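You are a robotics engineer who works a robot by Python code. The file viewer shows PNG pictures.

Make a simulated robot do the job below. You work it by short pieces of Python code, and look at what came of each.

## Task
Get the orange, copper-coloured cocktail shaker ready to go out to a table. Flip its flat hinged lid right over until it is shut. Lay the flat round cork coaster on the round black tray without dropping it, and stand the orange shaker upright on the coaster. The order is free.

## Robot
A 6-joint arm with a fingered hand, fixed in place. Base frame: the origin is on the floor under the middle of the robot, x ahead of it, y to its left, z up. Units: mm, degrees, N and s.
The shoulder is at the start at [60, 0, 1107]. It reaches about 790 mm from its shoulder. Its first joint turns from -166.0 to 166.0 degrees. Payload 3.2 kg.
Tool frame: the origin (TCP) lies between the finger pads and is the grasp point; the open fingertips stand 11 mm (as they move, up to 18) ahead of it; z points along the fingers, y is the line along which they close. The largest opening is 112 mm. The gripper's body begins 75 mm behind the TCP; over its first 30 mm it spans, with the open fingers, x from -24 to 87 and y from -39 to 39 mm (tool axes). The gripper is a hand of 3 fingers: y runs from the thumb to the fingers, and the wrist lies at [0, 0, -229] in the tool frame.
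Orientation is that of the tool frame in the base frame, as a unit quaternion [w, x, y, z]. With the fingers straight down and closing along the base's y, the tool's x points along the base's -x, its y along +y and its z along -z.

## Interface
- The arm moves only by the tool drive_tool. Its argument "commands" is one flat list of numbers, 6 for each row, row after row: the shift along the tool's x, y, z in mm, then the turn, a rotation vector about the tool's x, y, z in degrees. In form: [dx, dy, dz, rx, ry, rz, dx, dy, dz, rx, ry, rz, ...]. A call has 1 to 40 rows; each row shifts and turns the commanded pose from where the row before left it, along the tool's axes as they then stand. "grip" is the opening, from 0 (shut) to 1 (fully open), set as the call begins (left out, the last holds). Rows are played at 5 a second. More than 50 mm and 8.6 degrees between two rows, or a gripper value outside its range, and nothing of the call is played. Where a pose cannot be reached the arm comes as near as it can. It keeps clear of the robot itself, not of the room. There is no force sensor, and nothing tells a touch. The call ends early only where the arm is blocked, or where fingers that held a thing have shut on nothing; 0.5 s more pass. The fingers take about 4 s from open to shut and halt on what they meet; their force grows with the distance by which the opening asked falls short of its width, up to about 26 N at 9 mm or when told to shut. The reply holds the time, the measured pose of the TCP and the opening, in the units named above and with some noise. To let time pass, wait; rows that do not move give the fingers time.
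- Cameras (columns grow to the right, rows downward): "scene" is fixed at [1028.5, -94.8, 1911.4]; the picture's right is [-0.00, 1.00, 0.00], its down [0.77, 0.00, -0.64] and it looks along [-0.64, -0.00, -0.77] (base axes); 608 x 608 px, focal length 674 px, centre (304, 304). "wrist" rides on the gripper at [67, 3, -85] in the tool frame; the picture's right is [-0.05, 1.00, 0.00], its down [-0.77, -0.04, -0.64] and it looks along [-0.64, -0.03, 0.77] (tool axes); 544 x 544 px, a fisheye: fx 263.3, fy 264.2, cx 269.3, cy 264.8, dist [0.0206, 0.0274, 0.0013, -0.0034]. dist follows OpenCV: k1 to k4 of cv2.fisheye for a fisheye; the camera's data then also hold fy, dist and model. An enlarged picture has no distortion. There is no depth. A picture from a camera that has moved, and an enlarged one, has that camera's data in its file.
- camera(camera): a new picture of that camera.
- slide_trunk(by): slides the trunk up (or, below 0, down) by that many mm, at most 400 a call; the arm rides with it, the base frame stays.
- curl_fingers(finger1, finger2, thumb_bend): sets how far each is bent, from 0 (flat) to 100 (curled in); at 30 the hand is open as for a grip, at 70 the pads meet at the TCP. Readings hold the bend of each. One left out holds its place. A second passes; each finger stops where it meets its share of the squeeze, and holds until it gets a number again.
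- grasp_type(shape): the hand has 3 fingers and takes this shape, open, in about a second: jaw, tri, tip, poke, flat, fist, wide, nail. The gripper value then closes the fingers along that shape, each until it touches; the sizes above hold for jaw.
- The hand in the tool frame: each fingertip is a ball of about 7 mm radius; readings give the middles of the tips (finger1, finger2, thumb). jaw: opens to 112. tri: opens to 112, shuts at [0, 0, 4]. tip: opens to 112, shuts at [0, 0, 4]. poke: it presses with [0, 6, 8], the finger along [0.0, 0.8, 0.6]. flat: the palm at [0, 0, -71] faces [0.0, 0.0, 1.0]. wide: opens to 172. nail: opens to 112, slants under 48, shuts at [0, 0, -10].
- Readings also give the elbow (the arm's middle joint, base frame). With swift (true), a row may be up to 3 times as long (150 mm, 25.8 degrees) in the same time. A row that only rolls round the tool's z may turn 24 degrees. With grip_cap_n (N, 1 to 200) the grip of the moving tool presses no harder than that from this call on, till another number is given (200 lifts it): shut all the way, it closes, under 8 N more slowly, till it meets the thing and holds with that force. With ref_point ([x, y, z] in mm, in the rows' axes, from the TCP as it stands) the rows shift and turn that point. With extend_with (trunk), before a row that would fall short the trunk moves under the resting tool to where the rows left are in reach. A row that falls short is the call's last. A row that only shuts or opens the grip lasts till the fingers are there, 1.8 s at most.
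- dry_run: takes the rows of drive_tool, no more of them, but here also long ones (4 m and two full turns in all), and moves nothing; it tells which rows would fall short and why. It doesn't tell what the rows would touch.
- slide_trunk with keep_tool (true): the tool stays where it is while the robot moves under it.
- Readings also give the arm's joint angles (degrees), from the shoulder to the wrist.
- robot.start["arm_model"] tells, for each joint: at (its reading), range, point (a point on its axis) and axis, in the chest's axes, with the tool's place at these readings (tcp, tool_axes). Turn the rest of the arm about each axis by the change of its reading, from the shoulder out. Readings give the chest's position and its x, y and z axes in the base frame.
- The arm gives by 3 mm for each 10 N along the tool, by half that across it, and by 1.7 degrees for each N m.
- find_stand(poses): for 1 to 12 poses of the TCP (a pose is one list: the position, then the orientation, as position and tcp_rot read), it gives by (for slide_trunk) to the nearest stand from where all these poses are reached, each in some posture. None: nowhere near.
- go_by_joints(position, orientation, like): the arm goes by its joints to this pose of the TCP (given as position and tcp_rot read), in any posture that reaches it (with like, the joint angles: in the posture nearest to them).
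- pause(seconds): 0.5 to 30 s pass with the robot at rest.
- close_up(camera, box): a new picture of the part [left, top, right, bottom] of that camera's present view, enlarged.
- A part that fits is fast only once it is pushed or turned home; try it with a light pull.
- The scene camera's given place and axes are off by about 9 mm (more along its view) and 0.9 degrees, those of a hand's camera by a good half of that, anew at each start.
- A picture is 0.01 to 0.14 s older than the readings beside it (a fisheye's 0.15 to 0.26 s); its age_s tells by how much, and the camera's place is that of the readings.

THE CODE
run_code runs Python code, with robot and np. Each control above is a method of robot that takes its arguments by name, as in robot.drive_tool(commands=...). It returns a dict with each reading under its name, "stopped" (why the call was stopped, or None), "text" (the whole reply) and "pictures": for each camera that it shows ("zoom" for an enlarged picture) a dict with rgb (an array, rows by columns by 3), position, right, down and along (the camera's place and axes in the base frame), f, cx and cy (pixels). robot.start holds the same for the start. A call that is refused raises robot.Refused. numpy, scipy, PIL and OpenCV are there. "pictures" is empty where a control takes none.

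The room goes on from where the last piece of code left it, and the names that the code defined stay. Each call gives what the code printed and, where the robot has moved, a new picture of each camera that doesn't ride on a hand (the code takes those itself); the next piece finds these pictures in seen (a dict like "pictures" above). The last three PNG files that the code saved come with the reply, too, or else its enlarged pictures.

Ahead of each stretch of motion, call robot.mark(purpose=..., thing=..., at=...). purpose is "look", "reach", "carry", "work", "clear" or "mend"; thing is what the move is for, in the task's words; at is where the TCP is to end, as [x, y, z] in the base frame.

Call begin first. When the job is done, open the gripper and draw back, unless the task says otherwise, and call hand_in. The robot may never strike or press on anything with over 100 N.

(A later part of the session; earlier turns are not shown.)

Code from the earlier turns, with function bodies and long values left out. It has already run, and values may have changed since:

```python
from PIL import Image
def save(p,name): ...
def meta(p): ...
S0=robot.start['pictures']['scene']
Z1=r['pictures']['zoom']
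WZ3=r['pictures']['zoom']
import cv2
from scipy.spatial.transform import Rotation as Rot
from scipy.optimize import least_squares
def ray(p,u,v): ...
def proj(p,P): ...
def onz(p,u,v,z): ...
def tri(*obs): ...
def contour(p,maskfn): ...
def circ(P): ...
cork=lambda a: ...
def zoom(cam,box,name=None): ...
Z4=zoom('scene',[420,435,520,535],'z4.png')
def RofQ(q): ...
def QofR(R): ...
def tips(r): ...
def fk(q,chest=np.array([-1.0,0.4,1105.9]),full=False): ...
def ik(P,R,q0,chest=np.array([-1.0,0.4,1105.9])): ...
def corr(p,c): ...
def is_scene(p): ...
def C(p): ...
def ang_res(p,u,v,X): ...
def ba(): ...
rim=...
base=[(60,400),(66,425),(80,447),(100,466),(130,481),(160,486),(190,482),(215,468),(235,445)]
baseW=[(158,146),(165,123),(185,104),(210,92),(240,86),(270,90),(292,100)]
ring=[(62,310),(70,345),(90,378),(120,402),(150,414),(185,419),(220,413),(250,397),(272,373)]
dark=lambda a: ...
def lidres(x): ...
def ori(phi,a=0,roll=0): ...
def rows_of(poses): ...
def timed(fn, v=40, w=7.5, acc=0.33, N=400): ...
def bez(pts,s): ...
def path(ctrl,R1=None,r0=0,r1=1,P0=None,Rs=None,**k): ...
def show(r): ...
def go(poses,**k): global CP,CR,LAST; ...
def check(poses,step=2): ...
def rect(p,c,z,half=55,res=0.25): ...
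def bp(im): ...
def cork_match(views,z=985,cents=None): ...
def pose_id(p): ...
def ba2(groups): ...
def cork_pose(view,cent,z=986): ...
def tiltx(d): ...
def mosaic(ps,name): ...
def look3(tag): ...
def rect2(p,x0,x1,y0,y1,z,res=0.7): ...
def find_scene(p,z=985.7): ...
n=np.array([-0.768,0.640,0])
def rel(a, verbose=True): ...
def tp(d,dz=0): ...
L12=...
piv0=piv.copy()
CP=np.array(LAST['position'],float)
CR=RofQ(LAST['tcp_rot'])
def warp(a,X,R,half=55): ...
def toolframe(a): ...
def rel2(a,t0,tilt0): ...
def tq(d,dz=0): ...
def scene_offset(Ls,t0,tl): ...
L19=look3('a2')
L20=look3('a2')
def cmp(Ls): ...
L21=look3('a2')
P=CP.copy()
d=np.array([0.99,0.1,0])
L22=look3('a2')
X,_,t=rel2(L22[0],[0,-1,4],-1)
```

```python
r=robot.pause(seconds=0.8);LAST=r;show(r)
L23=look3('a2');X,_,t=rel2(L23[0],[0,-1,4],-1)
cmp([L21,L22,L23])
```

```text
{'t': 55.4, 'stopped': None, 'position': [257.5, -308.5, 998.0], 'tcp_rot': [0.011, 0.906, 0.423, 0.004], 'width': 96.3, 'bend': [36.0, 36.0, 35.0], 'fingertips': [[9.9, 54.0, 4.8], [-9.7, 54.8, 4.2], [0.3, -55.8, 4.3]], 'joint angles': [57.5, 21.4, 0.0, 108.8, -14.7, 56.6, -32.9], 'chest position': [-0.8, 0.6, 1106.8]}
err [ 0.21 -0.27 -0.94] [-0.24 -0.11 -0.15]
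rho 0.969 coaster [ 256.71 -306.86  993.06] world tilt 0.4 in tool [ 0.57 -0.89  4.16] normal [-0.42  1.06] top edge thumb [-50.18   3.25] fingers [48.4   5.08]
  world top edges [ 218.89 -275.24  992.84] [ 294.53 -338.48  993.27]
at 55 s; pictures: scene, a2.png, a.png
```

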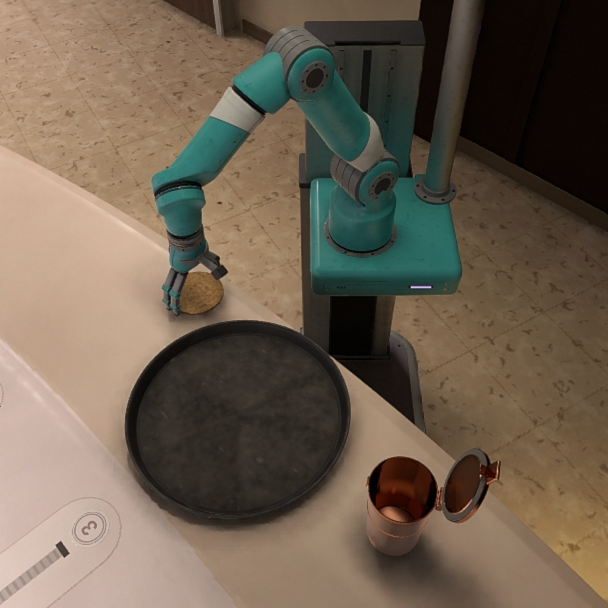

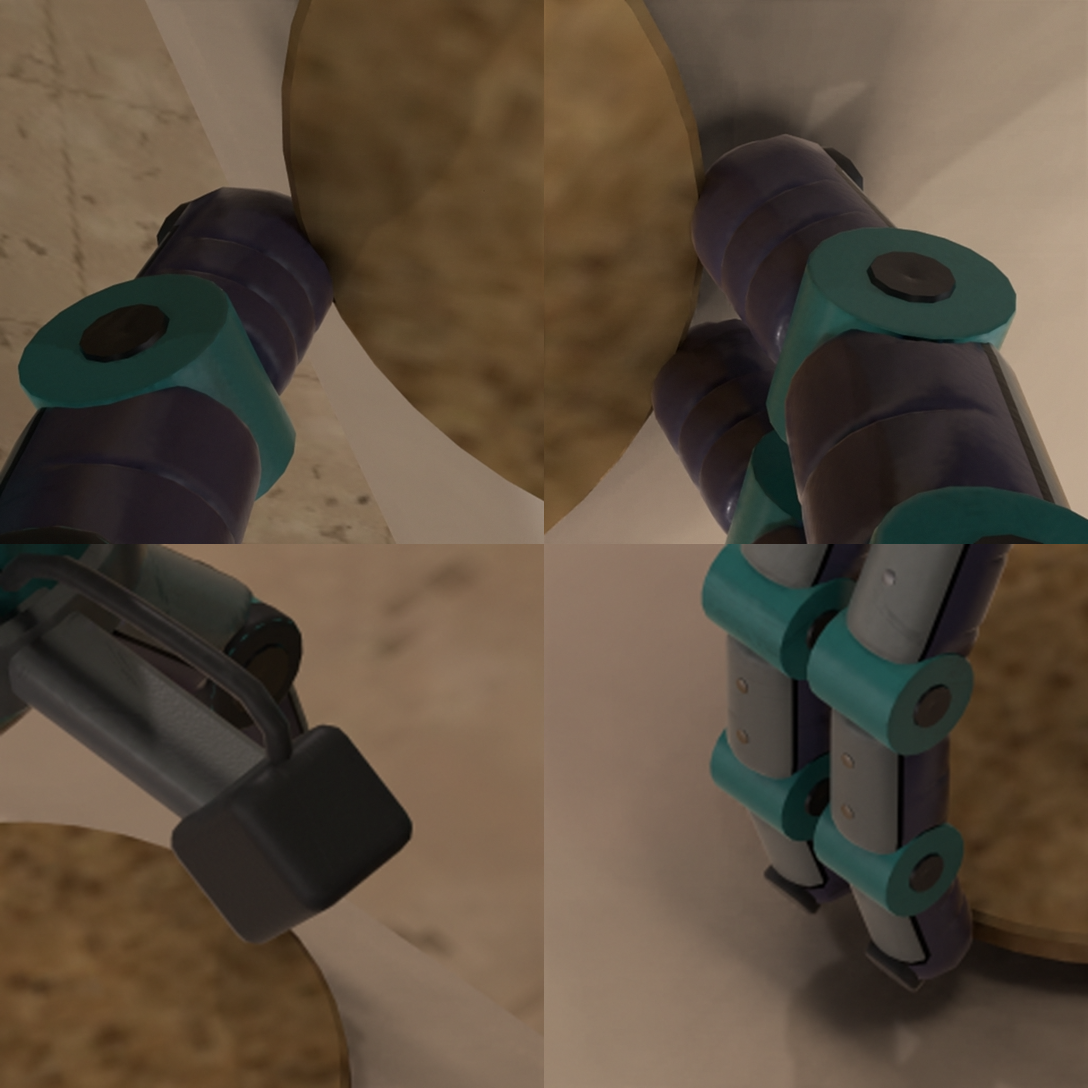

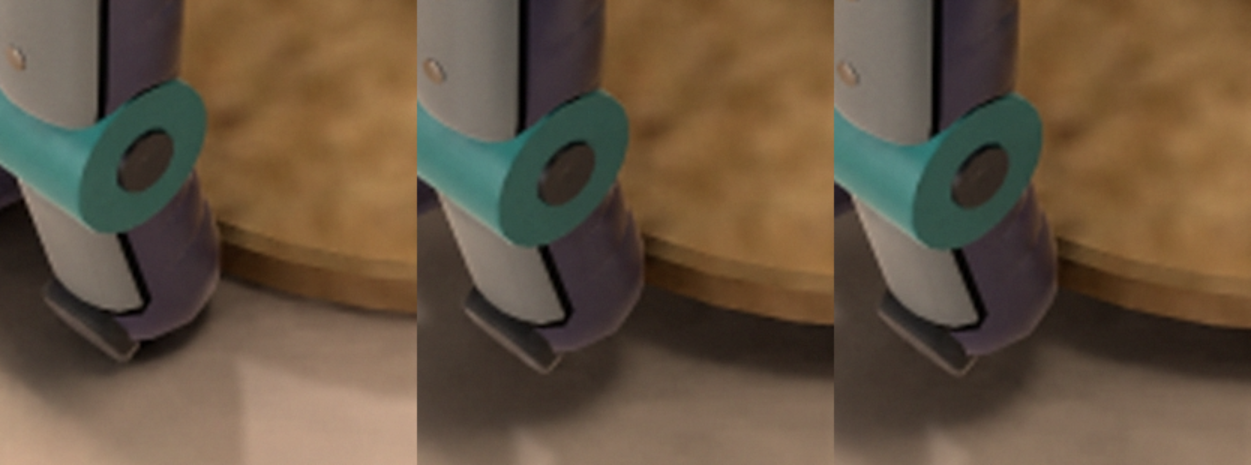

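```python
from scipy.interpolate import PchipInterpolator
P=CP.copy();T=np.array([507.,-213.,997.9]);D=np.linalg.norm((T-P)[:2]);u=(T-P)*[1,1,0]/D
key=np.array([[0,P[2]],[8,1012],[25,1024],[55,1029],[150,1029],[200,1022],[245,1010],[D-3,1002.5],[D,T[2]]])
sl=np.r_[0,np.cumsum(np.linalg.norm(np.diff(key,axis=0),axis=1))];f=PchipInterpolator(sl/sl[-1],key)
Rs=CR.copy();Rt_=ori(35)@Rot.from_euler('x',-0.2,degrees=True).as_matrix();rv=Rot.from_matrix(Rs.T@Rt_).as_rotvec()
def fn(s):
    a,z=f(s);Q=P+u*a;Q[2]=z;return Q,Rs@Rot.from_rotvec(rv*a/D).as_matrix()
ps=timed(fn,v=26,acc=0.14)
check(ps,1)
robot.mark(purpose='carry',thing='cork coaster',at=list(map(float,T)))
r=go(ps)
L24=look3('a2');X,_,t=rel2(L24[0],[0,-1,4],-1)
(u_,v_),=proj(C(S0),CP);_=zoom('scene',[round(u_)-55,round(v_)-60,round(u_)+55,round(v_)+50],'b.png')
```

```text
0 [ 258.22 -307.88 1001.22] [ 57.4   21.43   0.   108.05 -15.    57.8  -33.25] 0.0
1 [ 260.91 -306.85 1006.52] [ 56.95  21.     0.   107.39 -15.43  59.11 -33.02] 0.0
2 [ 266.52 -304.71 1013.97] [ 56.02  20.51   0.   106.3  -16.06  61.02 -32.31] 0.0
3 [ 276.21 -301.02 1021.97] [ 54.44  20.22   0.   104.78 -16.81  63.24 -30.78] 0.0
4 [ 291.07 -295.35 1026.84] [ 52.06  20.57   0.   103.03 -17.44  64.97 -27.99] 0.0
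5 [ 309.84 -288.19 1029.  ] [ 49.13  21.55   0.   100.97 -17.97  66.36 -24.32] 0.0
6 [ 332.07 -279.71 1029.  ] [ 45.82  23.14   0.    98.41 -18.47  67.62 -20.01] 0.0
7 [ 355.78 -270.67 1029.  ] [ 42.46  25.11   0.    95.21 -19.07  69.23 -15.7 ] 0.0
8 [ 379.48 -261.63 1029.  ] [ 39.29  27.35   0.    91.49 -19.76  71.15 -11.7 ] 0.0
9 [ 403.18 -252.6  1028.83] [ 36.32  29.88   0.    87.23 -20.55  73.38  -8.03] 0.0
10 [ 426.67 -243.64 1025.57] [ 33.56  32.88   0.    82.78 -21.23  75.29  -4.49] 0.0
11 [ 448.5  -235.31 1021.09] [ 31.17  36.03   0.    78.21 -21.89  77.16  -1.42] 0.0
12 [ 466.87 -228.3  1016.29] [ 29.27  38.96   0.    73.97 -22.5   78.88   0.98] 0.0
13 [ 481.82 -222.6  1011.51] [ 27.8   41.56   0.    70.22 -23.04  80.38   2.81] 0.0
14 [ 493.55 -218.13 1007.66] [ 26.69  43.74   0.    66.98 -23.53  81.77   4.13] 0.0
15 [ 501.89 -214.95 1004.18] [ 25.93  45.41   0.    64.59 -23.88  82.72   5.04] 0.0
16 [ 505.92 -213.41 1000.1 ] [ 25.56  46.37   0.    63.65 -23.87  82.71   5.65] 0.0
17 [ 507.  -213.   997.9] [ 25.47  46.69   0.    63.52 -23.78  82.47   5.9 ] 0.0
{'t': 59.3, 'stopped': None, 'position': [506.3, -212.1, 997.4], 'tcp_rot': [0.002, 0.954, 0.3, -0.001], 'width': 96.3, 'bend': [36.0, 36.0, 35.0], 'fingertips': [[9.9, 54.0, 4.8], [-9.7, 54.8, 4.2], [0.3, -55.8, 4.3]], 'joint angles': [25.4, 46.5, 0.0, 64.1, -23.8, 82.1, 6.3], 'chest position': [-0.9, 0.6, 1106.9]}
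err [-0.7  0.9 -0.5] [-0.09  0.15 -0.09]
rho 0.975 coaster [ 506.3  -211.97  992.99] world tilt 1.0 in tool [ 0.64 -0.88  4.07] normal [-0.44  1.06] top edge thumb [-50.17   3.16] fingers [48.42  4.98]
  world top edges [ 478.08 -171.56  993.82] [ 534.52 -252.39  992.16]
at 59 s; pictures: scene, a2.png, b.png
```

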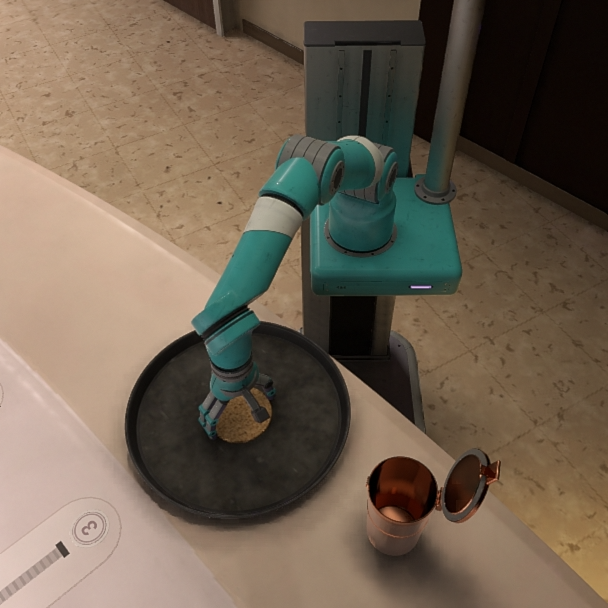

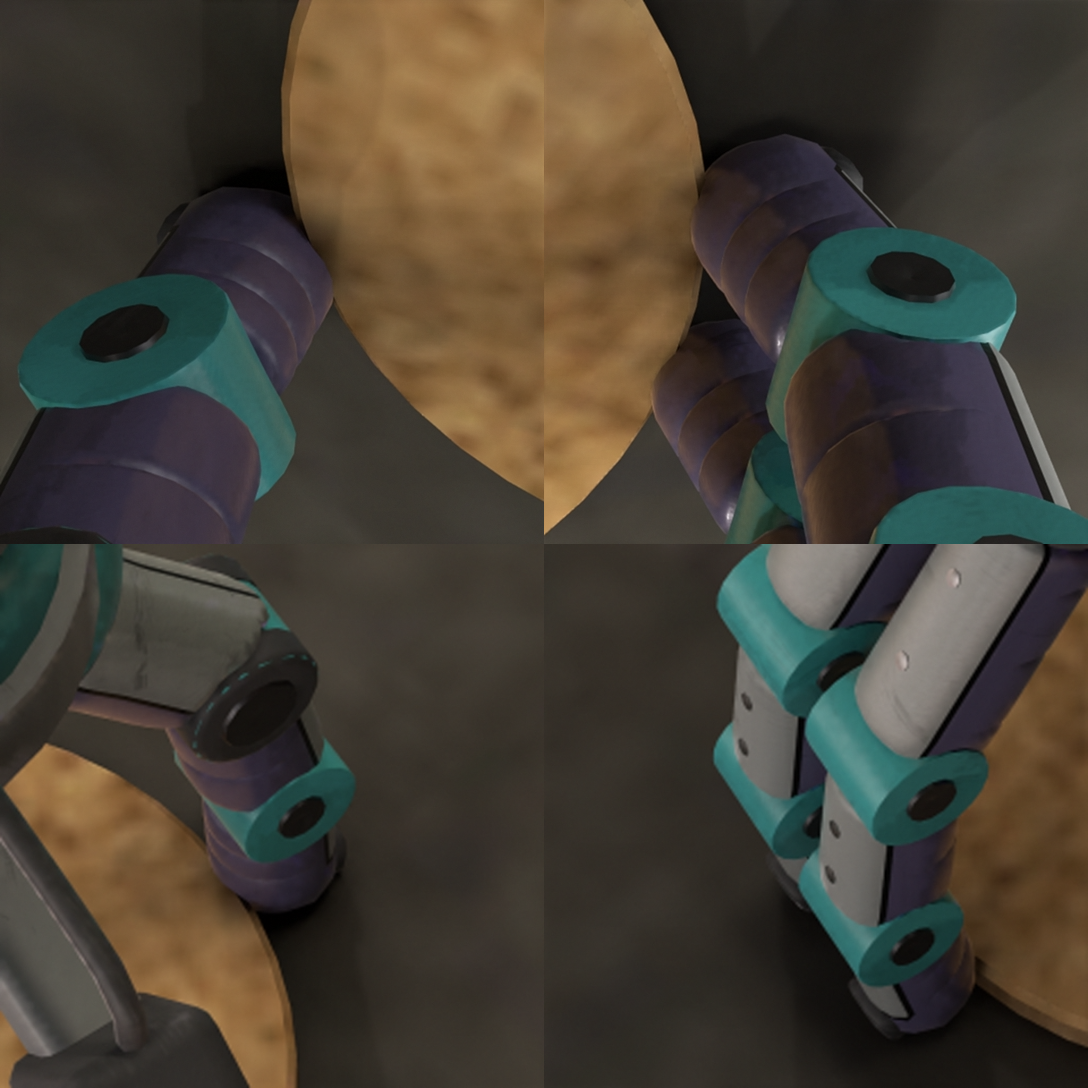

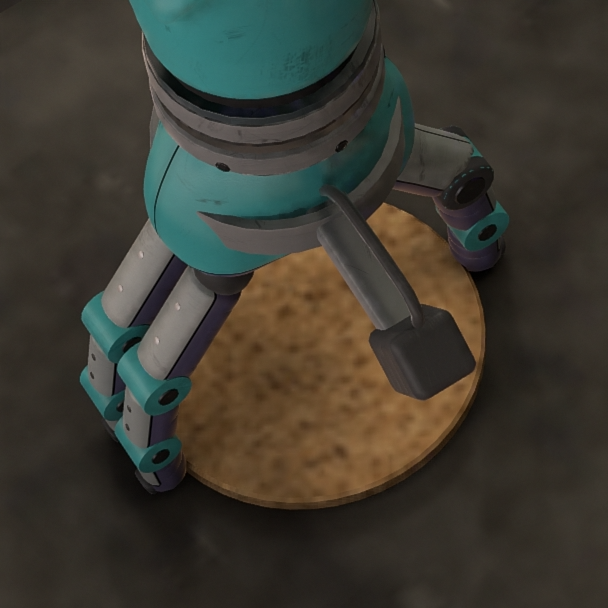

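```python
r=go([(CP+[0,0,-1.3],CR)])
robot.mark(purpose='clear',thing='cork coaster',at=list(map(float,CP)))
r=go([(CP,CR)],grip=0.97,grip_cap_n=200)
L25=look3('a2');XC,_,t=rel2(L25[0],[0,-1,4],0)
for z in (978,981,984): print('base',z,circ(np.array([onz(C(Z1),u,v,z) for u,v in base])),circ(np.array([onz(C(WZ3),u,v,z) for u,v in baseW])))
for z in (1115,1120,1125,1130): print('rim',z,circ(np.array([onz(C(Z1),u,v,z) for u,v in rim])))
for z in (1060,1065): print('ring',z,circ(np.array([onz(C(Z1),u,v,z) for u,v in ring])))
save(robot.camera(camera='wrist')['pictures']['wrist'],'w.png')
for nm,Pq,Rq_ in (('lid',[690,95,1200],ori(0,60)),('lid2',[675,-25,1140],ori(-10,50)),('grasp70',[685,13,1085],ori(0,70)),('grasp80',[685,13,1085],ori(0,80)),('grasp60',[685,13,1085],ori(0,60)),('place70',[506,-212,1097],ori(-25,70)),('place80',[506,-212,1097],ori(-25,80)),('place60',[506,-212,1097],ori(-25,60))):
    q,e=ik(np.array(Pq,float),Rq_,[0,40,0,60,-10,40,0]);print(nm,q,round(e,1),fk(q,full=True)[2][3],fk(q,full=True)[2][5])
```

```text
{'t': 59.8, 'stopped': None, 'position': [506.7, -212.1, 997.3], 'tcp_rot': [0.002, 0.954, 0.3, 0.0], 'width': 96.3, 'bend': [36.0, 36.0, 35.0], 'fingertips': [[9.9, 54.0, 4.8], [-9.7, 54.8, 4.2], [0.3, -55.8, 4.3]], 'joint angles': [25.4, 46.6, 0.0, 64.0, -23.8, 82.1, 6.3], 'chest position': [-1.0, 0.6, 1106.9]}
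err [-0.3  0.9  0.7] [-0.05  0.05 -0.09]
{'t': 61.1, 'stopped': None, 'position': [506.5, -212.5, 995.9], 'tcp_rot': [0.003, 0.954, 0.3, -0.001], 'width': 109.9, 'bend': [31.0, 31.0, 31.0], 'fingertips': [[9.7, 61.7, 4.3], [-10.4, 61.1, 4.9], [-0.4, -63.2, 2.1]], 'joint angles': [25.4, 46.6, 0.0, 64.1, -23.7, 82.0, 6.3], 'chest position': [-0.9, 0.7, 1106.8]}
err [-0.5  0.5 -0.7] [-0.2   0.12 -0.09]
rho 0.975 coaster [ 504.84 -211.53  990.58] world tilt 0.1 in tool [ 0.56 -1.1   4.16] normal [-0.11  0.06] top edge thumb [-50.4   4.1] fingers [48.2   4.21]
  world top edges [ 476.64 -171.1   990.52] [ 533.04 -251.96  990.64]
base 978 [685.09  15.28  37.21   0.16] [693.53  17.51  37.04   0.38]
base 981 [686.2   14.93  37.1    0.16] [689.68  16.21  36.78   0.38]
base 984 [687.31  14.57  36.98   0.16] [685.83  14.91  36.53   0.38]
rim 1115 [683.94  15.58  43.84   0.46]
rim 1120 [686.11  14.89  43.57   0.45]
rim 1125 [688.28  14.2   43.3    0.45]
rim 1130 [690.45  13.51  43.02   0.45]
ring 1060 [684.18  15.65  41.51   0.19]
ring 1065 [686.21  15.    41.27   0.19]
lid [-12.32  30.93   0.    72.55 -38.48  23.21 121.37] 0.0 [ 236.05   38.92 1342.19] [ 491.91   94.92 1314.3 ]
lid2 [ -0.64  31.91   0.    76.89 -27.94  26.73 109.71] 0.0 [ 244.23    2.35 1339.03] [ 502.41    5.36 1286.96]
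grasp70 [ -1.75  36.35   0.    98.71  11.27 -29.07  94.46] 0.0 [ 261.6     6.46 1324.03] [ 470.07   12.94 1163.15]
grasp80 [ -1.79  39.77   0.   102.85  15.64 -49.65 101.41] 0.0 [ 274.24    7.02 1311.55] [ 459.76   12.94 1124.64]
grasp60 [-1.68 35.2   0.   91.48 14.36 -7.89 80.51] 0.0 [ 257.21    6.1  1328.04] [ 486.9    12.96 1199.28]
place70 [ 25.76  16.17   0.   132.48  10.55 -44.94 102.31] 0.0 [ 162.58  -49.65 1380.53] [ 311.18 -121.22 1175.15]
place80 [ 25.79  22.04   0.   136.51  17.99 -68.77 109.23] 0.0 [ 187.29  -61.65 1367.33] [ 301.84 -116.87 1136.65]
place60 [ 25.71  13.06   0.   126.     3.69 -22.06  96.99] 0.0 [ 149.07  -43.04 1386.35] [ 326.44 -128.33 1211.29]
at 61 s; pictures: scene, a2.png, w.png
```

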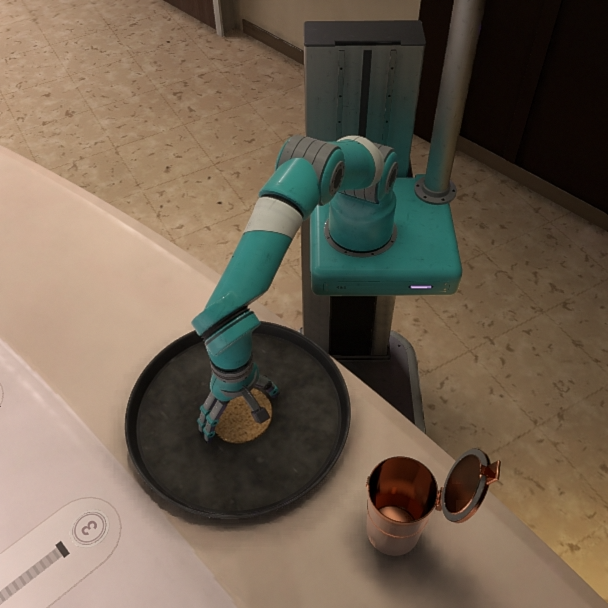

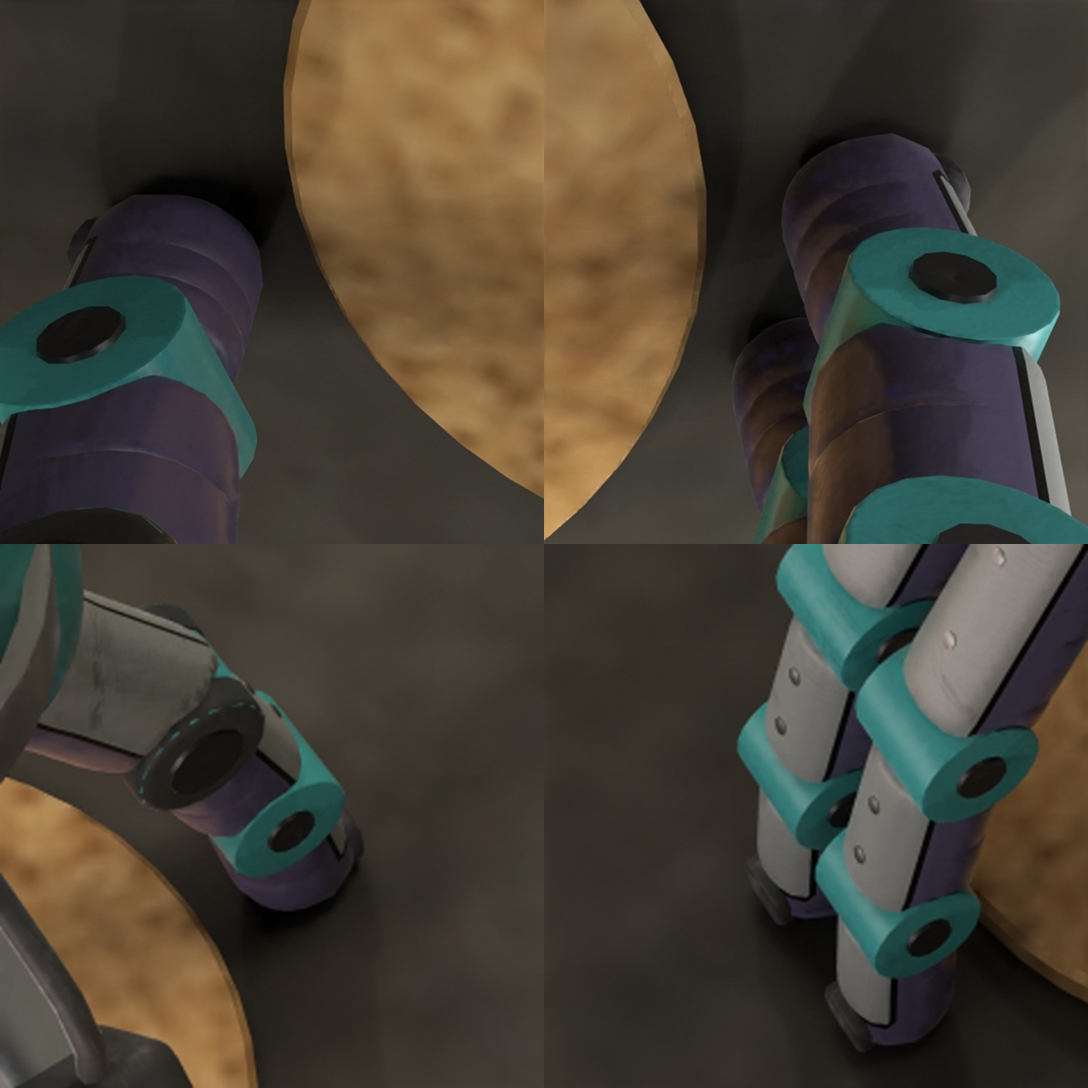

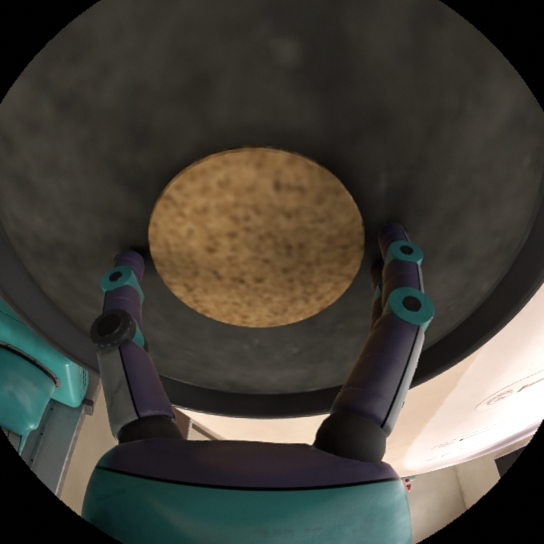

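```python
zr=1122.5
rc=circ(np.array([onz(C(Z1),u,v,zr) for u,v in rim]))
s=least_squares(lidres,[14,115,44,48,3]);print(rc,s.x)
yaw,ang0,rl,hd,hz=s.x;EZ=np.array([0,0,1.])
U=np.array([np.sin(np.radians(yaw)),np.cos(np.radians(yaw)),0]);AX=np.cross(U,EZ);H=np.array([rc[0],rc[1],zr+hz])+hd*U
def lidf(a):
    a=np.radians(a);return -U*np.cos(a)+EZ*np.sin(a),U*np.sin(a)+EZ*np.cos(a)
e,nl=lidf(ang0)
def onplane(p,u,v,P0,N):
    o,d=ray(C(p),u,v);return o+d*((P0-o)@N)/(d@N)
for nm,uv,side in (('tab near',(476,268),12),('tab far',(486,156),-12),('tab root near',(407,297),12),('clip near',(364,237),6),('clip far',(371,177),-6),('lid near under',(210,528),44),('lid near top',(243,535),44)):
    Q=onplane(Z4,*uv,H+AX*side,AX)-H;print(nm,np.array([Q@e,Q@nl]))
def hand_pts(w):
    h=w/2;ch=[]
    def seg(a,b,r): return [(np.array(a)*(1-t)+np.array(b)*t,r) for t in np.linspace(0,1,6)]
    k=(112-w)/2
    ch+=seg([0,-h-7.6,3.5],[0,-57+0.35*k,-15],8)+seg([0,-57+0.35*k,-15],[0,-49+0.2*k,-40],10)+seg([0,-49+0.2*k,-40],[0,-28,-72],11)
    for x in (-10,10): ch+=seg([x,h+6.6,4.5],[x,56-0.3*k,-13],7)+seg([x,56-0.3*k,-13],[x,46-0.1*k,-38],9)+seg([x,46-0.1*k,-38],[x,26,-72],10)
    ch+=[(np.array([x,y,z],float),0) for x in (-24,0,24) for y in (-39,-20,0,20,39) for z in (-71,-116)]+[(np.array([75,3,-85.]),15)]
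    return np.array([c[0] for c in ch]),np.array([c[1] for c in ch])
def clear(P,R,w,a):
    pts,rad=hand_pts(w);W=pts@R.T+P;e,nl=lidf(a)
    def cyl(c,ax,r,h):
        d=W-c;z=d@ax;rr=np.linalg.norm(d-np.outer(z,ax),axis=1);A=np.c_[rr-r,np.abs(z)-h]
        return np.linalg.norm(np.maximum(A,0),axis=1)+np.minimum(A.max(1),0)-rad
    dl=np.minimum(cyl(H+hd*e+(4.5-hz)*nl,nl,45,4.5),cyl(H+(hd+48)*e-4*nl,nl,14,10));db=cyl(np.array([rc[0],rc[1],(981+zr)/2]),EZ,43.5,(zr-981)/2)
    return round(dl.min(),1),int(dl.argmin()),round(db.min(),1)
RL=ori(-yaw,48);TH=np.array([0,-(0.82*56+7.6),3.6])
def thumb_at(a,r=76,off=0):
    e,nl=lidf(a);return H+r*e+(9-hz+7.6+off)*nl
Ppre=thumb_at(ang0,76,16)-RL@TH;print(H,Ppre)
ps=path([CP+[0,0,150],Ppre-RL[:,2]*190+U*10,Ppre-RL[:,2]*75+U*8,Ppre],RL,r0=0.05,r1=0.8,v=42)
check(ps,1);print([clear(P,R,92,ang0) for P,R in ps]);print(robot.dry_run(commands=rows_of(ps))['text'])
```

```text
[687.2   14.55  43.43   0.45] [ 14.67 115.19  44.59  49.66   4.67]
tab near [113.64  -2.64]
tab far [111.01  -1.  ]
tab root near [94.12 -3.1 ]
clip near [ 96.6  -15.08]
clip far [ 96.9  -15.26]
lid near under [40.78 -4.56]
lid near top [43.9   0.67]
[ 699.77   62.58 1127.17] [ 698.22   67.23 1186.46]
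0 [ 507.08 -212.57 1005.66] [ 25.42  46.28   0.    62.59 -24.42  84.17   5.31] 0.0
1 [ 507.87 -208.3  1027.23] [ 24.94  45.05   0.    60.17 -26.21  88.83   3.99] 0.0
2 [ 510.59 -194.64 1059.25] [ 23.55  42.73   0.    57.54 -28.1   94.47   3.7 ] 0.0
3 [ 515.31 -173.06 1091.68] [ 21.5   39.42   0.    56.6  -28.36  97.58   6.35] 0.0
4 [ 521.47 -147.53 1120.86] [ 19.    35.78   0.    56.99 -27.32  98.02  11.58] 0.0
5 [ 529.   -119.46 1147.27] [ 16.02  32.03   0.    58.22 -25.54  96.2   19.07] 0.0
6 [ 537.98  -89.62 1171.16] [ 12.48  28.37   0.    60.01 -23.62  92.36  28.63] 0.0
7 [ 548.12  -59.93 1191.65] [  8.46  25.18   0.    62.02 -22.29  87.03  39.7 ] 0.0
8 [ 558.88  -32.5  1207.98] [  4.23  22.8    0.    63.86 -22.18  81.09  51.4 ] 0.0
9 [ 570.47   -7.09 1220.81] [ -0.16  21.31   0.    65.34 -23.6   75.02  63.74] 0.0
10 [ 583.31   16.49 1230.36] [ -4.6   20.83   0.    66.26 -26.79  69.28  76.78] 0.0
11 [ 598.15   38.31 1236.41] [ -8.93  21.59   0.    66.34 -31.87  64.32  90.45] 0.0
12 [ 617.15   58.52 1237.64] [-12.92  24.1    0.    64.94 -38.66  60.53 104.49] 0.0
13 [ 647.82   74.85 1227.16] [-15.43  30.44   0.    59.17 -44.66  58.83 114.83] 0.0
14 [ 676.07   74.73 1206.94] [-14.5   37.46   0.    51.44 -43.81  59.04 113.34] 0.0
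15 [ 691.94   69.78 1192.5 ] [-13.46  41.41   0.    47.42 -42.84  58.54 112.26] 0.0
16 [ 698.22   67.23 1186.46] [-13.    43.03   0.    45.72 -42.41  58.36 111.73] 0.0
[(np.float64(252.2), 84, np.float64(161.6)), (np.float64(245.3), 84, np.float64(157.5)), (np.float64(231.9), 84, np.float64(147.4)), (np.float64(217.3), 84, np.float64(139.9)), (np.float64(204.7), 84, np.float64(139.2)), (np.float64(194.0), 84, np.float64(145.6)), (np.float64(178.8), 0, np.float64(130.2)), (np.float64(149.7), 0, np.float64(117.8)), (np.float64(124.1), 0, np.float64(112.6)), (np.float64(101.7), 0, np.float64(112.6)), (np.float64(82.1), 0, np.float64(115.8)), (np.float64(64.8), 0, np.float64(115.6)), (np.float64(48.4), 0, np.float64(106.9)), (np.float64(26.4), 0, np.float64(88.2)), (np.float64(9.6), 0, np.float64(67.0)), (np.float64(5.5), 7, np.float64(52.6)), (np.float64(2.3), 9, np.float64(46.5))]
every row is in reach
fingertips at the last pose, as now bent (base frame): [[692.0, 6.0, 1190.0], [680.0, 10.0, 1174.0], [716.0, 128.0, 1183.0]]
at 61 s; pictures: scene
```

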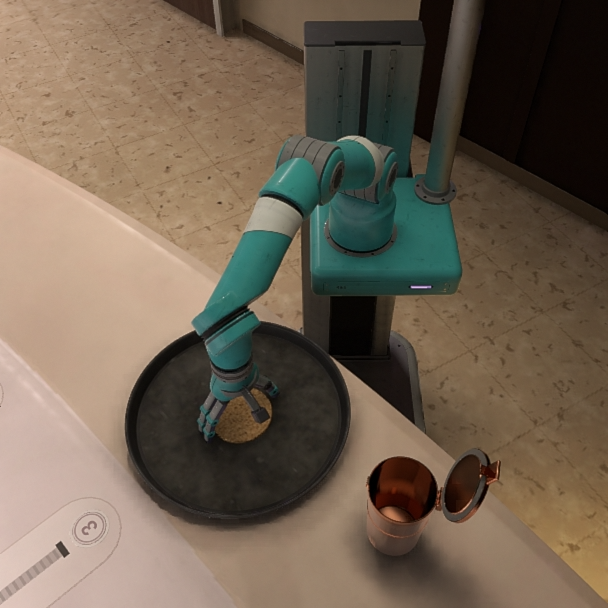

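```python
def RLa(lean): return Rot.from_rotvec(-AX*np.radians(lean)).as_matrix()@ori(-yaw-3,50)
R_=RLa(22);print(R_[:,1],lidf(ang0)[1])
Ppre=thumb_at(ang0,76,16)-AX*3-R_@TH
ps=path([CP+[0,0,110],CP+[0,20,190],Ppre-R_[:,2]*180,Ppre-R_[:,2]*75,Ppre],R_,r0=0.05,r1=0.85,v=42)
check(ps,2);cl=[clear(P,R,92,ang0) for P,R in ps];print([(float(a),b,float(c)) for a,b,c in cl[-8:]])
dr=robot.dry_run(commands=rows_of(ps))['text'];print(dr)
if min(c[0] for c in cl)>9 and 'every row' in dr:
    robot.mark(purpose='reach',thing="shaker's hinged lid",at=list(map(float,Ppre)))
    r=go(ps,grip=1.0)
    W6=robot.camera(camera='wrist')['pictures']['wrist'];save(W6,'w.png');R6=r
    V3=zoom('wrist',[130,130,400,400],'a.png')
    V4=zoom('scene',[350,410,530,590],'b.png')
```

```text
[-0.29 -0.88  0.37] [ 0.23  0.88 -0.43]
0 [ 507.   -212.93 1005.92] [ 25.46  46.29   0.    62.51 -24.45  84.25   5.23] 0.0
2 [ 508.24 -204.43 1063.6 ] [ 24.64  42.22   0.    57.54 -28.03  94.     3.18] 0.0
4 [ 516.86 -161.94 1130.77] [ 19.74  30.95   0.    63.69 -25.9   89.26  16.16] 0.0
6 [ 532.6  -100.42 1180.22] [ 10.15  21.37   0.    70.99 -26.74  78.74  38.71] 0.0
8 [ 554.75  -32.39 1217.28] [ -3.01  17.79   0.    72.76 -37.08  71.82  66.38] 0.0
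10 [ 586.11   36.41 1242.57] [-16.55  22.66   0.    66.05 -55.35  73.53  92.52] 0.0
12 [ 641.09   90.21 1242.42] [-24.38  39.86   0.    43.4  -71.4   82.53 103.79] 0.0
14 [ 687.52   77.79 1211.58] [-21.05  58.44   0.    13.94 -70.36  89.05  91.1 ] 0.6
15 [ 693.79   73.52 1206.17] [-20.35  59.14   0.    13.94 -69.59  87.61  91.67] 1.9
[(125.4, 0, 111.2), (96.4, 0, 109.9), (71.1, 0, 114.4), (51.2, 0, 120.8), (32.6, 0, 119.2), (16.2, 0, 101.4), (14.3, 6, 86.7), (12.0, 8, 80.8)]
every row is in reach
fingertips at the last pose, as now bent (base frame): [[685.0, 19.0, 1233.0], [673.0, 17.0, 1217.0], [714.0, 129.0, 1179.0]]
{'t': 65.0, 'stopped': None, 'position': [692.4, 73.1, 1202.8], 'tcp_rot': [0.234, 0.888, -0.057, 0.393], 'width': 111.8, 'bend': [30.0, 30.0, 30.0], 'fingertips': [[9.8, 61.9, 5.3], [-9.9, 62.8, 5.5], [0.0, -64.4, 3.2]], 'joint angles': [-20.5, 60.0, 0.0, 12.5, -69.8, 88.6, 91.0], 'chest position': [-0.8, 0.6, 1107.2]}
err [-1.39 -0.42 -3.37] [ 0.22 -0.06  0.04]
at 65 s; pictures: scene, w.png, a.png, b.png
```

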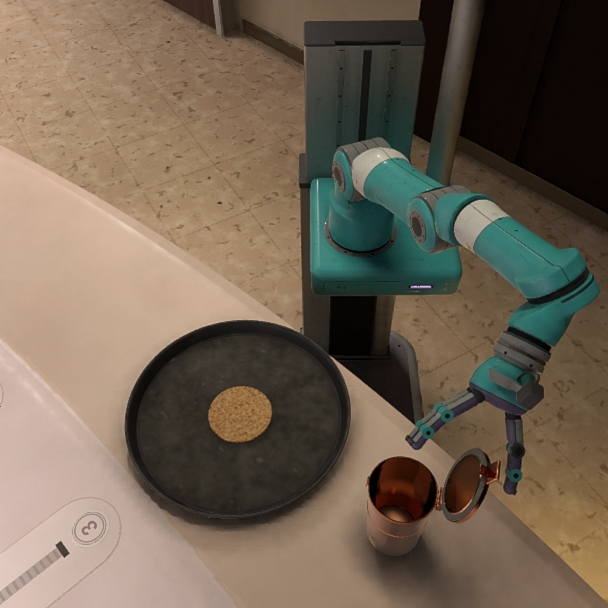

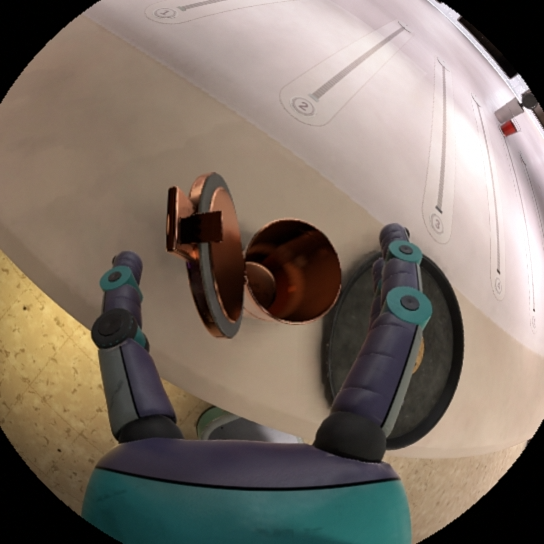

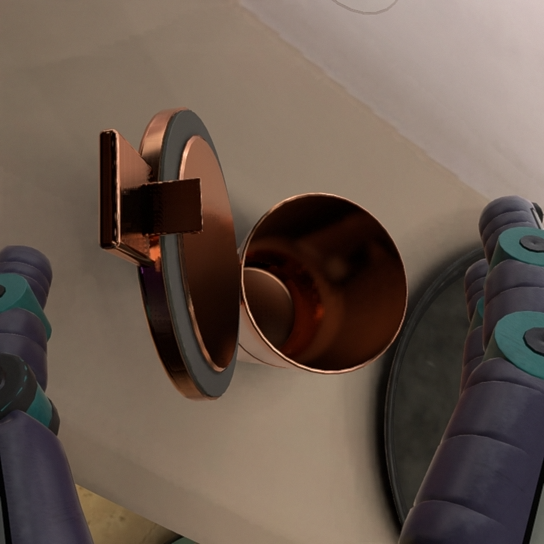

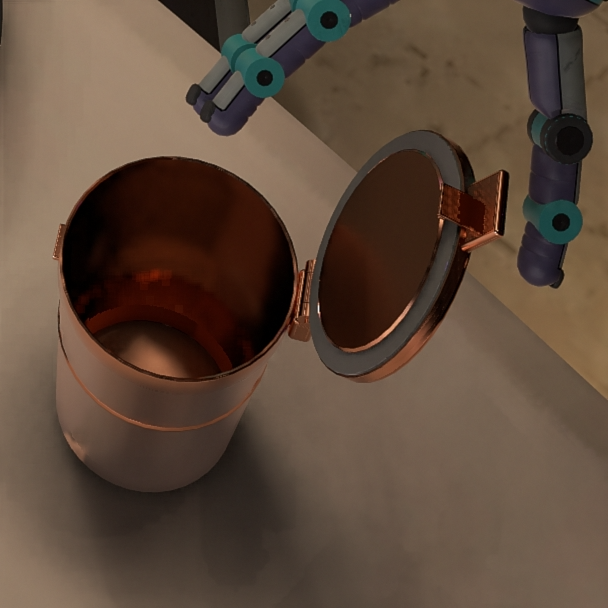

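```python
T6=tips(R6);print(T6,proj(C(V4),T6))
print('clip far',tri((C(V3),201,179),(C(Z4),364,237)),'clip near',tri((C(V3),201,232),(C(Z4),371,177)))
print('tab',tri((C(V3),107,132),(C(Z4),476,268)),tri((C(V3),109,246),(C(Z4),484,156)))
rimW=[(320,193),(350,199),(380,220),(400,252),(409,290),(403,328),(383,355),(358,370),(330,374),(300,367),(270,346),(250,315),(242,275),(248,240),(268,212),(293,197)]
for z in (1115,1120,1125,1130): print(z,circ(np.array([onz(C(V3),u,v,z) for u,v in rimW])),circ(np.array([onz(C(Z1),u,v,z) for u,v in rim])))
def draw(p,sets,name):
    im=np.asarray(p['rgb']).astype(np.uint8).copy()
    for S_,col in sets:
        for u,v in proj(C(p),S_): cv2.circle(im,(int(round(u)),int(round(v))),1,col,-1)
    Image.fromarray(im).save(name)
th=np.linspace(0,2*np.pi,60)[:,None];e,nl=lidf(ang0)
ringp=lambda off:H+hd*e+(off-hz)*nl+rl*(np.cos(th)*e+np.sin(th)*AX)
sets=[(ringp(0),(0,255,0)),(ringp(8),(0,200,255)),(np.c_[rc[0]+rc[2]*np.cos(th),rc[1]+rc[2]*np.sin(th),zr+0*th],(255,255,0)),(T6,(255,255,255))]
draw(V3,sets,'a.png');draw(V4,sets,'b.png')
```

```text
[[ 685.03   16.75 1229.74]
 [ 671.42   14.23 1215.69]
 [ 712.89  128.56 1177.08]] [[217.27 126.81]
 [201.39 109.31]
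 [534.09 272.58]]
clip far (array([ 713.29,   87.62, 1222.21]), [0.4, 0.4]) clip near (array([ 701.95,   90.86, 1222.63]), [0.7, 0.7])
tab (array([ 722.51,  104.31, 1230.03]), [0.0, 0.0]) (array([ 701.48,  109.35, 1231.17]), [0.2, 0.2])
1115 [689.68   8.89  45.51   0.25] [683.94  15.58  43.84   0.46]
1120 [689.47  11.57  44.34   0.24] [686.11  14.89  43.57   0.45]
1125 [689.26  14.26  43.17   0.24] [688.28  14.2   43.3    0.45]
1130 [689.05  16.95  42.     0.23] [690.45  13.51  43.02   0.45]
at 65 s; pictures: a.png, b.png
```

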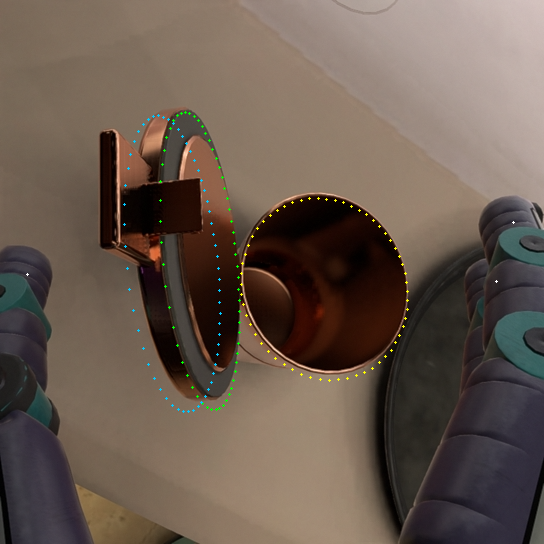

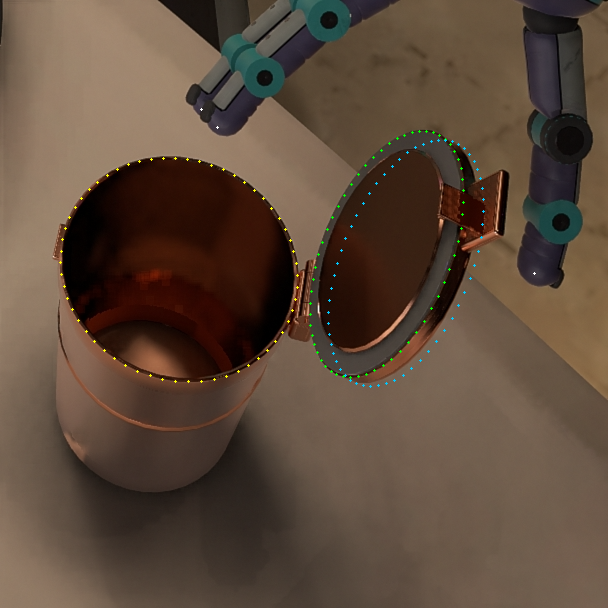

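```python
zr=1125.0;rc=np.array([688.8,14.3,43.3]);H=np.array([rc[0],rc[1],zr+4.5])+49.5*U;hz=4.5;hd=49.5
TH=np.array([0,-64,3.4])
def thumb_at(a,r=76,off=0):
    e,nl=lidf(a);return H+r*e+(6.5-hz+7.6+off)*nl
def lean_of(a): return float(np.interp(a,[0,30,97,140],[0,0,14,22]))
def arc_pose(a,r=76):
    R=RLa(lean_of(a));return thumb_at(a,r)-AX*2-R@TH,R
Pend,Rend=arc_pose(96)
ps=path([CP+(arc_pose(115)[0]-CP)*0.9,Pend],Rend,v=12,acc=0.4)
check(ps,1)
for P,R in ps:
    a=115.
    while clear(P,R,112,a)[0]<0 and a>0:a-=0.5
    print(a,clear(P,R,112,a),np.linalg.norm(P+R@TH-H))
print(robot.dry_run(commands=rows_of(ps))['text'])
robot.mark(purpose='work',thing="shaker's hinged lid",at=list(map(float,arc_pose(0)[0])))
r=go(ps)
V5=zoom('wrist',[110,130,380,400],'a.png');V6=zoom('scene',[350,410,530,590])
rimset=[(np.c_[688.28+43.3*np.cos(th),14.2+43.3*np.sin(th),zr+0*th],(255,255,0))]
draw(V6,rimset,'b.png')
```

```text
0 [ 693.25   70.58 1207.13] [-19.98  58.93   0.    13.94 -69.03  87.51  91.57] 0.7
1 [ 691.89   63.43 1209.42] [-19.02  53.42   0.    24.5  -66.83  81.76  97.36] 0.0
2 [ 689.76   52.91 1212.66] [-17.58  49.06   0.    32.12 -64.29  76.95 101.25] 0.0
3 [ 687.46   42.37 1215.76] [-16.09  45.88   0.    37.26 -61.87  73.29 103.58] 0.0
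4 [ 685.01   31.83 1218.71] [-14.57  43.22   0.    41.35 -59.46  70.1  105.15] 0.0
5 [ 683.26   24.66 1220.63] [-13.51  41.6    0.    43.75 -57.79  68.11 105.92] 0.0
6 [ 682.52   21.71 1221.41] [-13.06  40.97   0.    44.67 -57.09  67.31 106.17] 0.0
115.0 (np.float64(12.5), 8, np.float64(82.3)) 83.15010775692521
115.0 (np.float64(4.8), 8, np.float64(79.5)) 80.35669267950882
110.5 (np.float64(0.2), 8, np.float64(76.3)) 77.28653229479634
103.0 (np.float64(0.3), 8, np.float64(74.4)) 75.59681600456699
96.0 (np.float64(0.3), 7, np.float64(73.7)) 75.39621886208475
91.0 (np.float64(0.6), 7, np.float64(74.1)) 76.12760521775229
115.0 (np.float64(-0.0), 2, np.float64(74.4)) 76.63002022706236
every row is in reach
fingertips at the last pose, as now bent (base frame): [[674.0, -37.0, 1239.0], [661.0, -37.0, 1225.0], [703.0, 81.0, 1203.0]]
{'t': 66.6, 'stopped': None, 'position': [683.5, 23.2, 1219.1], 'tcp_rot': [0.175, 0.894, -0.088, 0.404], 'width': 111.8, 'bend': [30.0, 30.0, 30.0], 'fingertips': [[9.8, 61.9, 5.3], [-9.9, 62.8, 5.5], [0.0, -64.4, 3.2]], 'joint angles': [-13.4, 40.8, 0.0, 45.3, -57.7, 67.2, 107.0], 'chest position': [-0.9, 0.7, 1106.5]}
err [ 0.98  1.49 -2.31] [-0.23 -0.04 -0.13]
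at 67 s; pictures: scene, a.png, b.png
```

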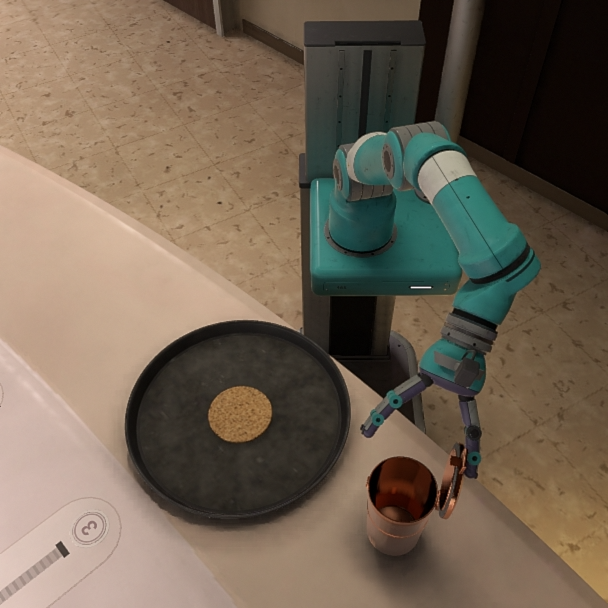

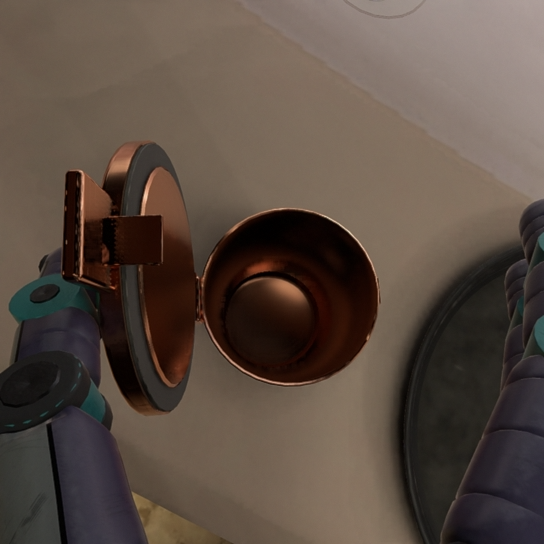

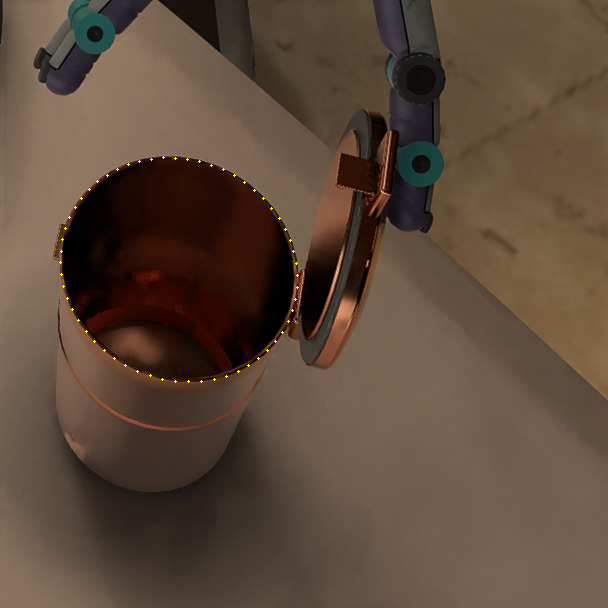

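```python
ps=timed(lambda s:arc_pose(96-94*s),v=15,acc=0.25)
check(ps,3);print(robot.dry_run(commands=rows_of(ps))['text'])
r=go(ps);print(tips(r))
V7=zoom('wrist',[30,130,300,400],'a.png');V8=zoom('scene',[340,430,470,560])
draw(V8,rimset,'b.png')
```

```text
0 [ 681.89   19.3  1221.52] [-12.68  40.5    0.    45.29 -56.49  66.74 106.28] 0.0
3 [ 674.71   -8.14 1217.4 ] [ -8.35  35.1    0.    55.29 -49.9   57.49 109.71] 0.0
6 [ 665.57  -43.05 1195.35] [ -2.2   30.26   0.    67.86 -40.12  43.55 113.09] 0.0
9 [ 659.61  -65.83 1161.33] [  1.77  29.06   0.    77.13 -35.14  31.89 116.56] 0.0
12 [ 658.35  -70.65 1143.93] [  2.42  29.52   0.    80.22 -36.65  27.92 120.22] 0.0
every row is in reach
fingertips at the last pose, as now bent (base frame): [[649.0, -132.0, 1147.0], [637.0, -129.0, 1132.0], [680.0, -10.0, 1141.0]]
{'t': 69.5, 'stopped': None, 'position': [658.0, -69.2, 1142.7], 'tcp_rot': [0.067, 0.895, -0.139, 0.419], 'width': 111.8, 'bend': [30.0, 30.0, 30.0], 'fingertips': [[9.8, 61.9, 5.3], [-9.9, 62.8, 5.5], [0.0, -64.4, 3.2]], 'joint angles': [2.1, 29.3, 0.0, 80.9, -38.3, 27.7, 122.1], 'chest position': [-0.8, 0.7, 1106.5]}
err [-0.35  1.45 -1.23] [-0.25 -0.13 -0.08]
[[ 648.99 -131.29 1147.05]
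 [ 636.83 -128.4  1131.79]
 [ 679.97   -8.62 1140.43]]
at 70 s; pictures: scene, a.png, b.png
```

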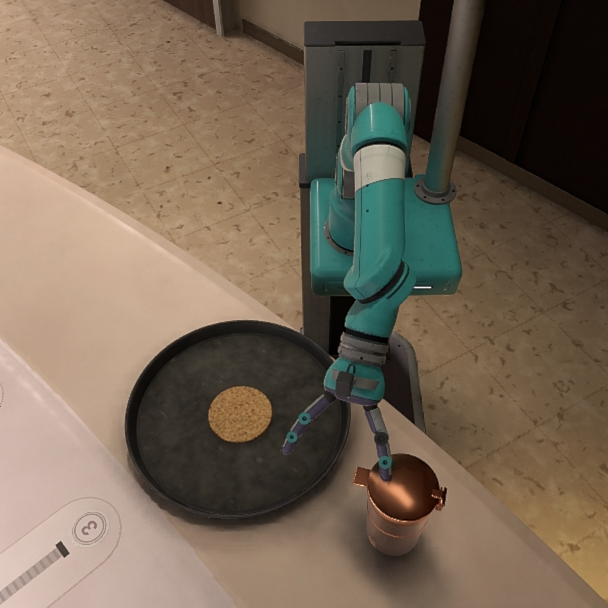

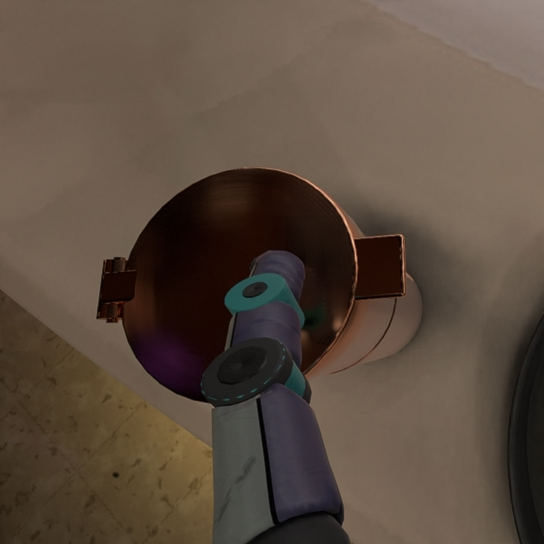

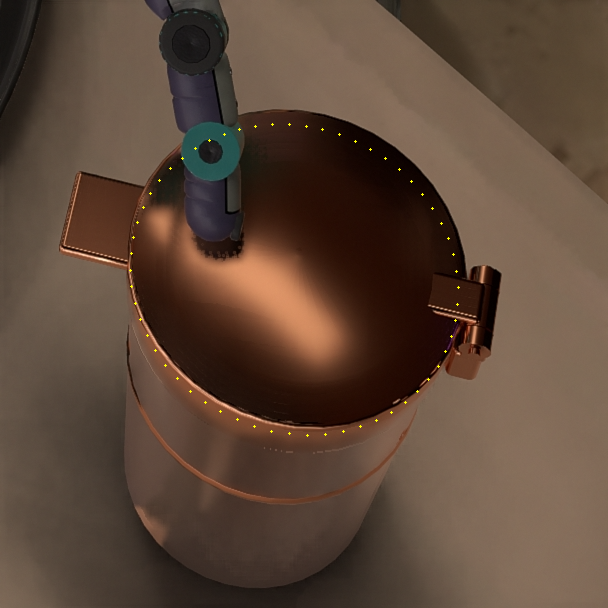

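```python
print(tri((C(V8),80,173),(C(V7),404,295)),tri((C(V8),61,250),(C(V7),403,236)))
B0=zoom('scene',[345,455,405,515])
r=go([(CP+[0,0,-2.5],CR),(CP+[0,0,-4.5],CR)]);print(tips(r))
B1=zoom('scene',[345,455,405,515])
Image.fromarray(np.hstack([B0['rgb'],B1['rgb']]).astype(np.uint8)).save('a.png')
g=lambda p,b:np.asarray(p['rgb']).astype(np.float32).mean(2)[b[1]:b[3],b[0]:b[2]]
print('tab shift px',cv2.phaseCorrelate(g(B0,(50,90,210,320)),g(B1,(50,90,210,320))),'body',cv2.phaseCorrelate(g(B0,(190,420,330,600)),g(B1,(190,420,330,600))))
_=zoom('scene',[360,490,440,570],'b.png')
```

```text
(array([ 661.89,  -42.34, 1129.57]), [0.7, 0.7]) (array([ 683.31,  -48.13, 1128.45]), [0.6, 0.6])
{'t': 70.4, 'stopped': None, 'position': [657.7, -69.5, 1142.3], 'tcp_rot': [0.061, 0.893, -0.143, 0.422], 'width': 111.9, 'bend': [30.0, 30.0, 30.0], 'fingertips': [[9.8, 61.9, 5.3], [-9.9, 62.8, 5.5], [0.0, -64.4, 3.2]], 'joint angles': [2.3, 29.3, 0.0, 81.4, -37.8, 26.4, 122.9], 'chest position': [-1.5, -0.9, 1106.9]}
err [-0.65  1.15  2.87] [ 0.49 -0.66 -0.22]
[[ 648.51 -131.62 1145.76]
 [ 636.5  -128.51 1130.43]
 [ 679.83   -8.95 1141.02]]
tab shift px ((0.5448554281701519, -0.034409197713657136), 0.9070430424809456) body ((0.5010400697936461, 0.15935957284300173), 0.7402390206301653)
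at 70 s; pictures: scene, a.png, b.png
```

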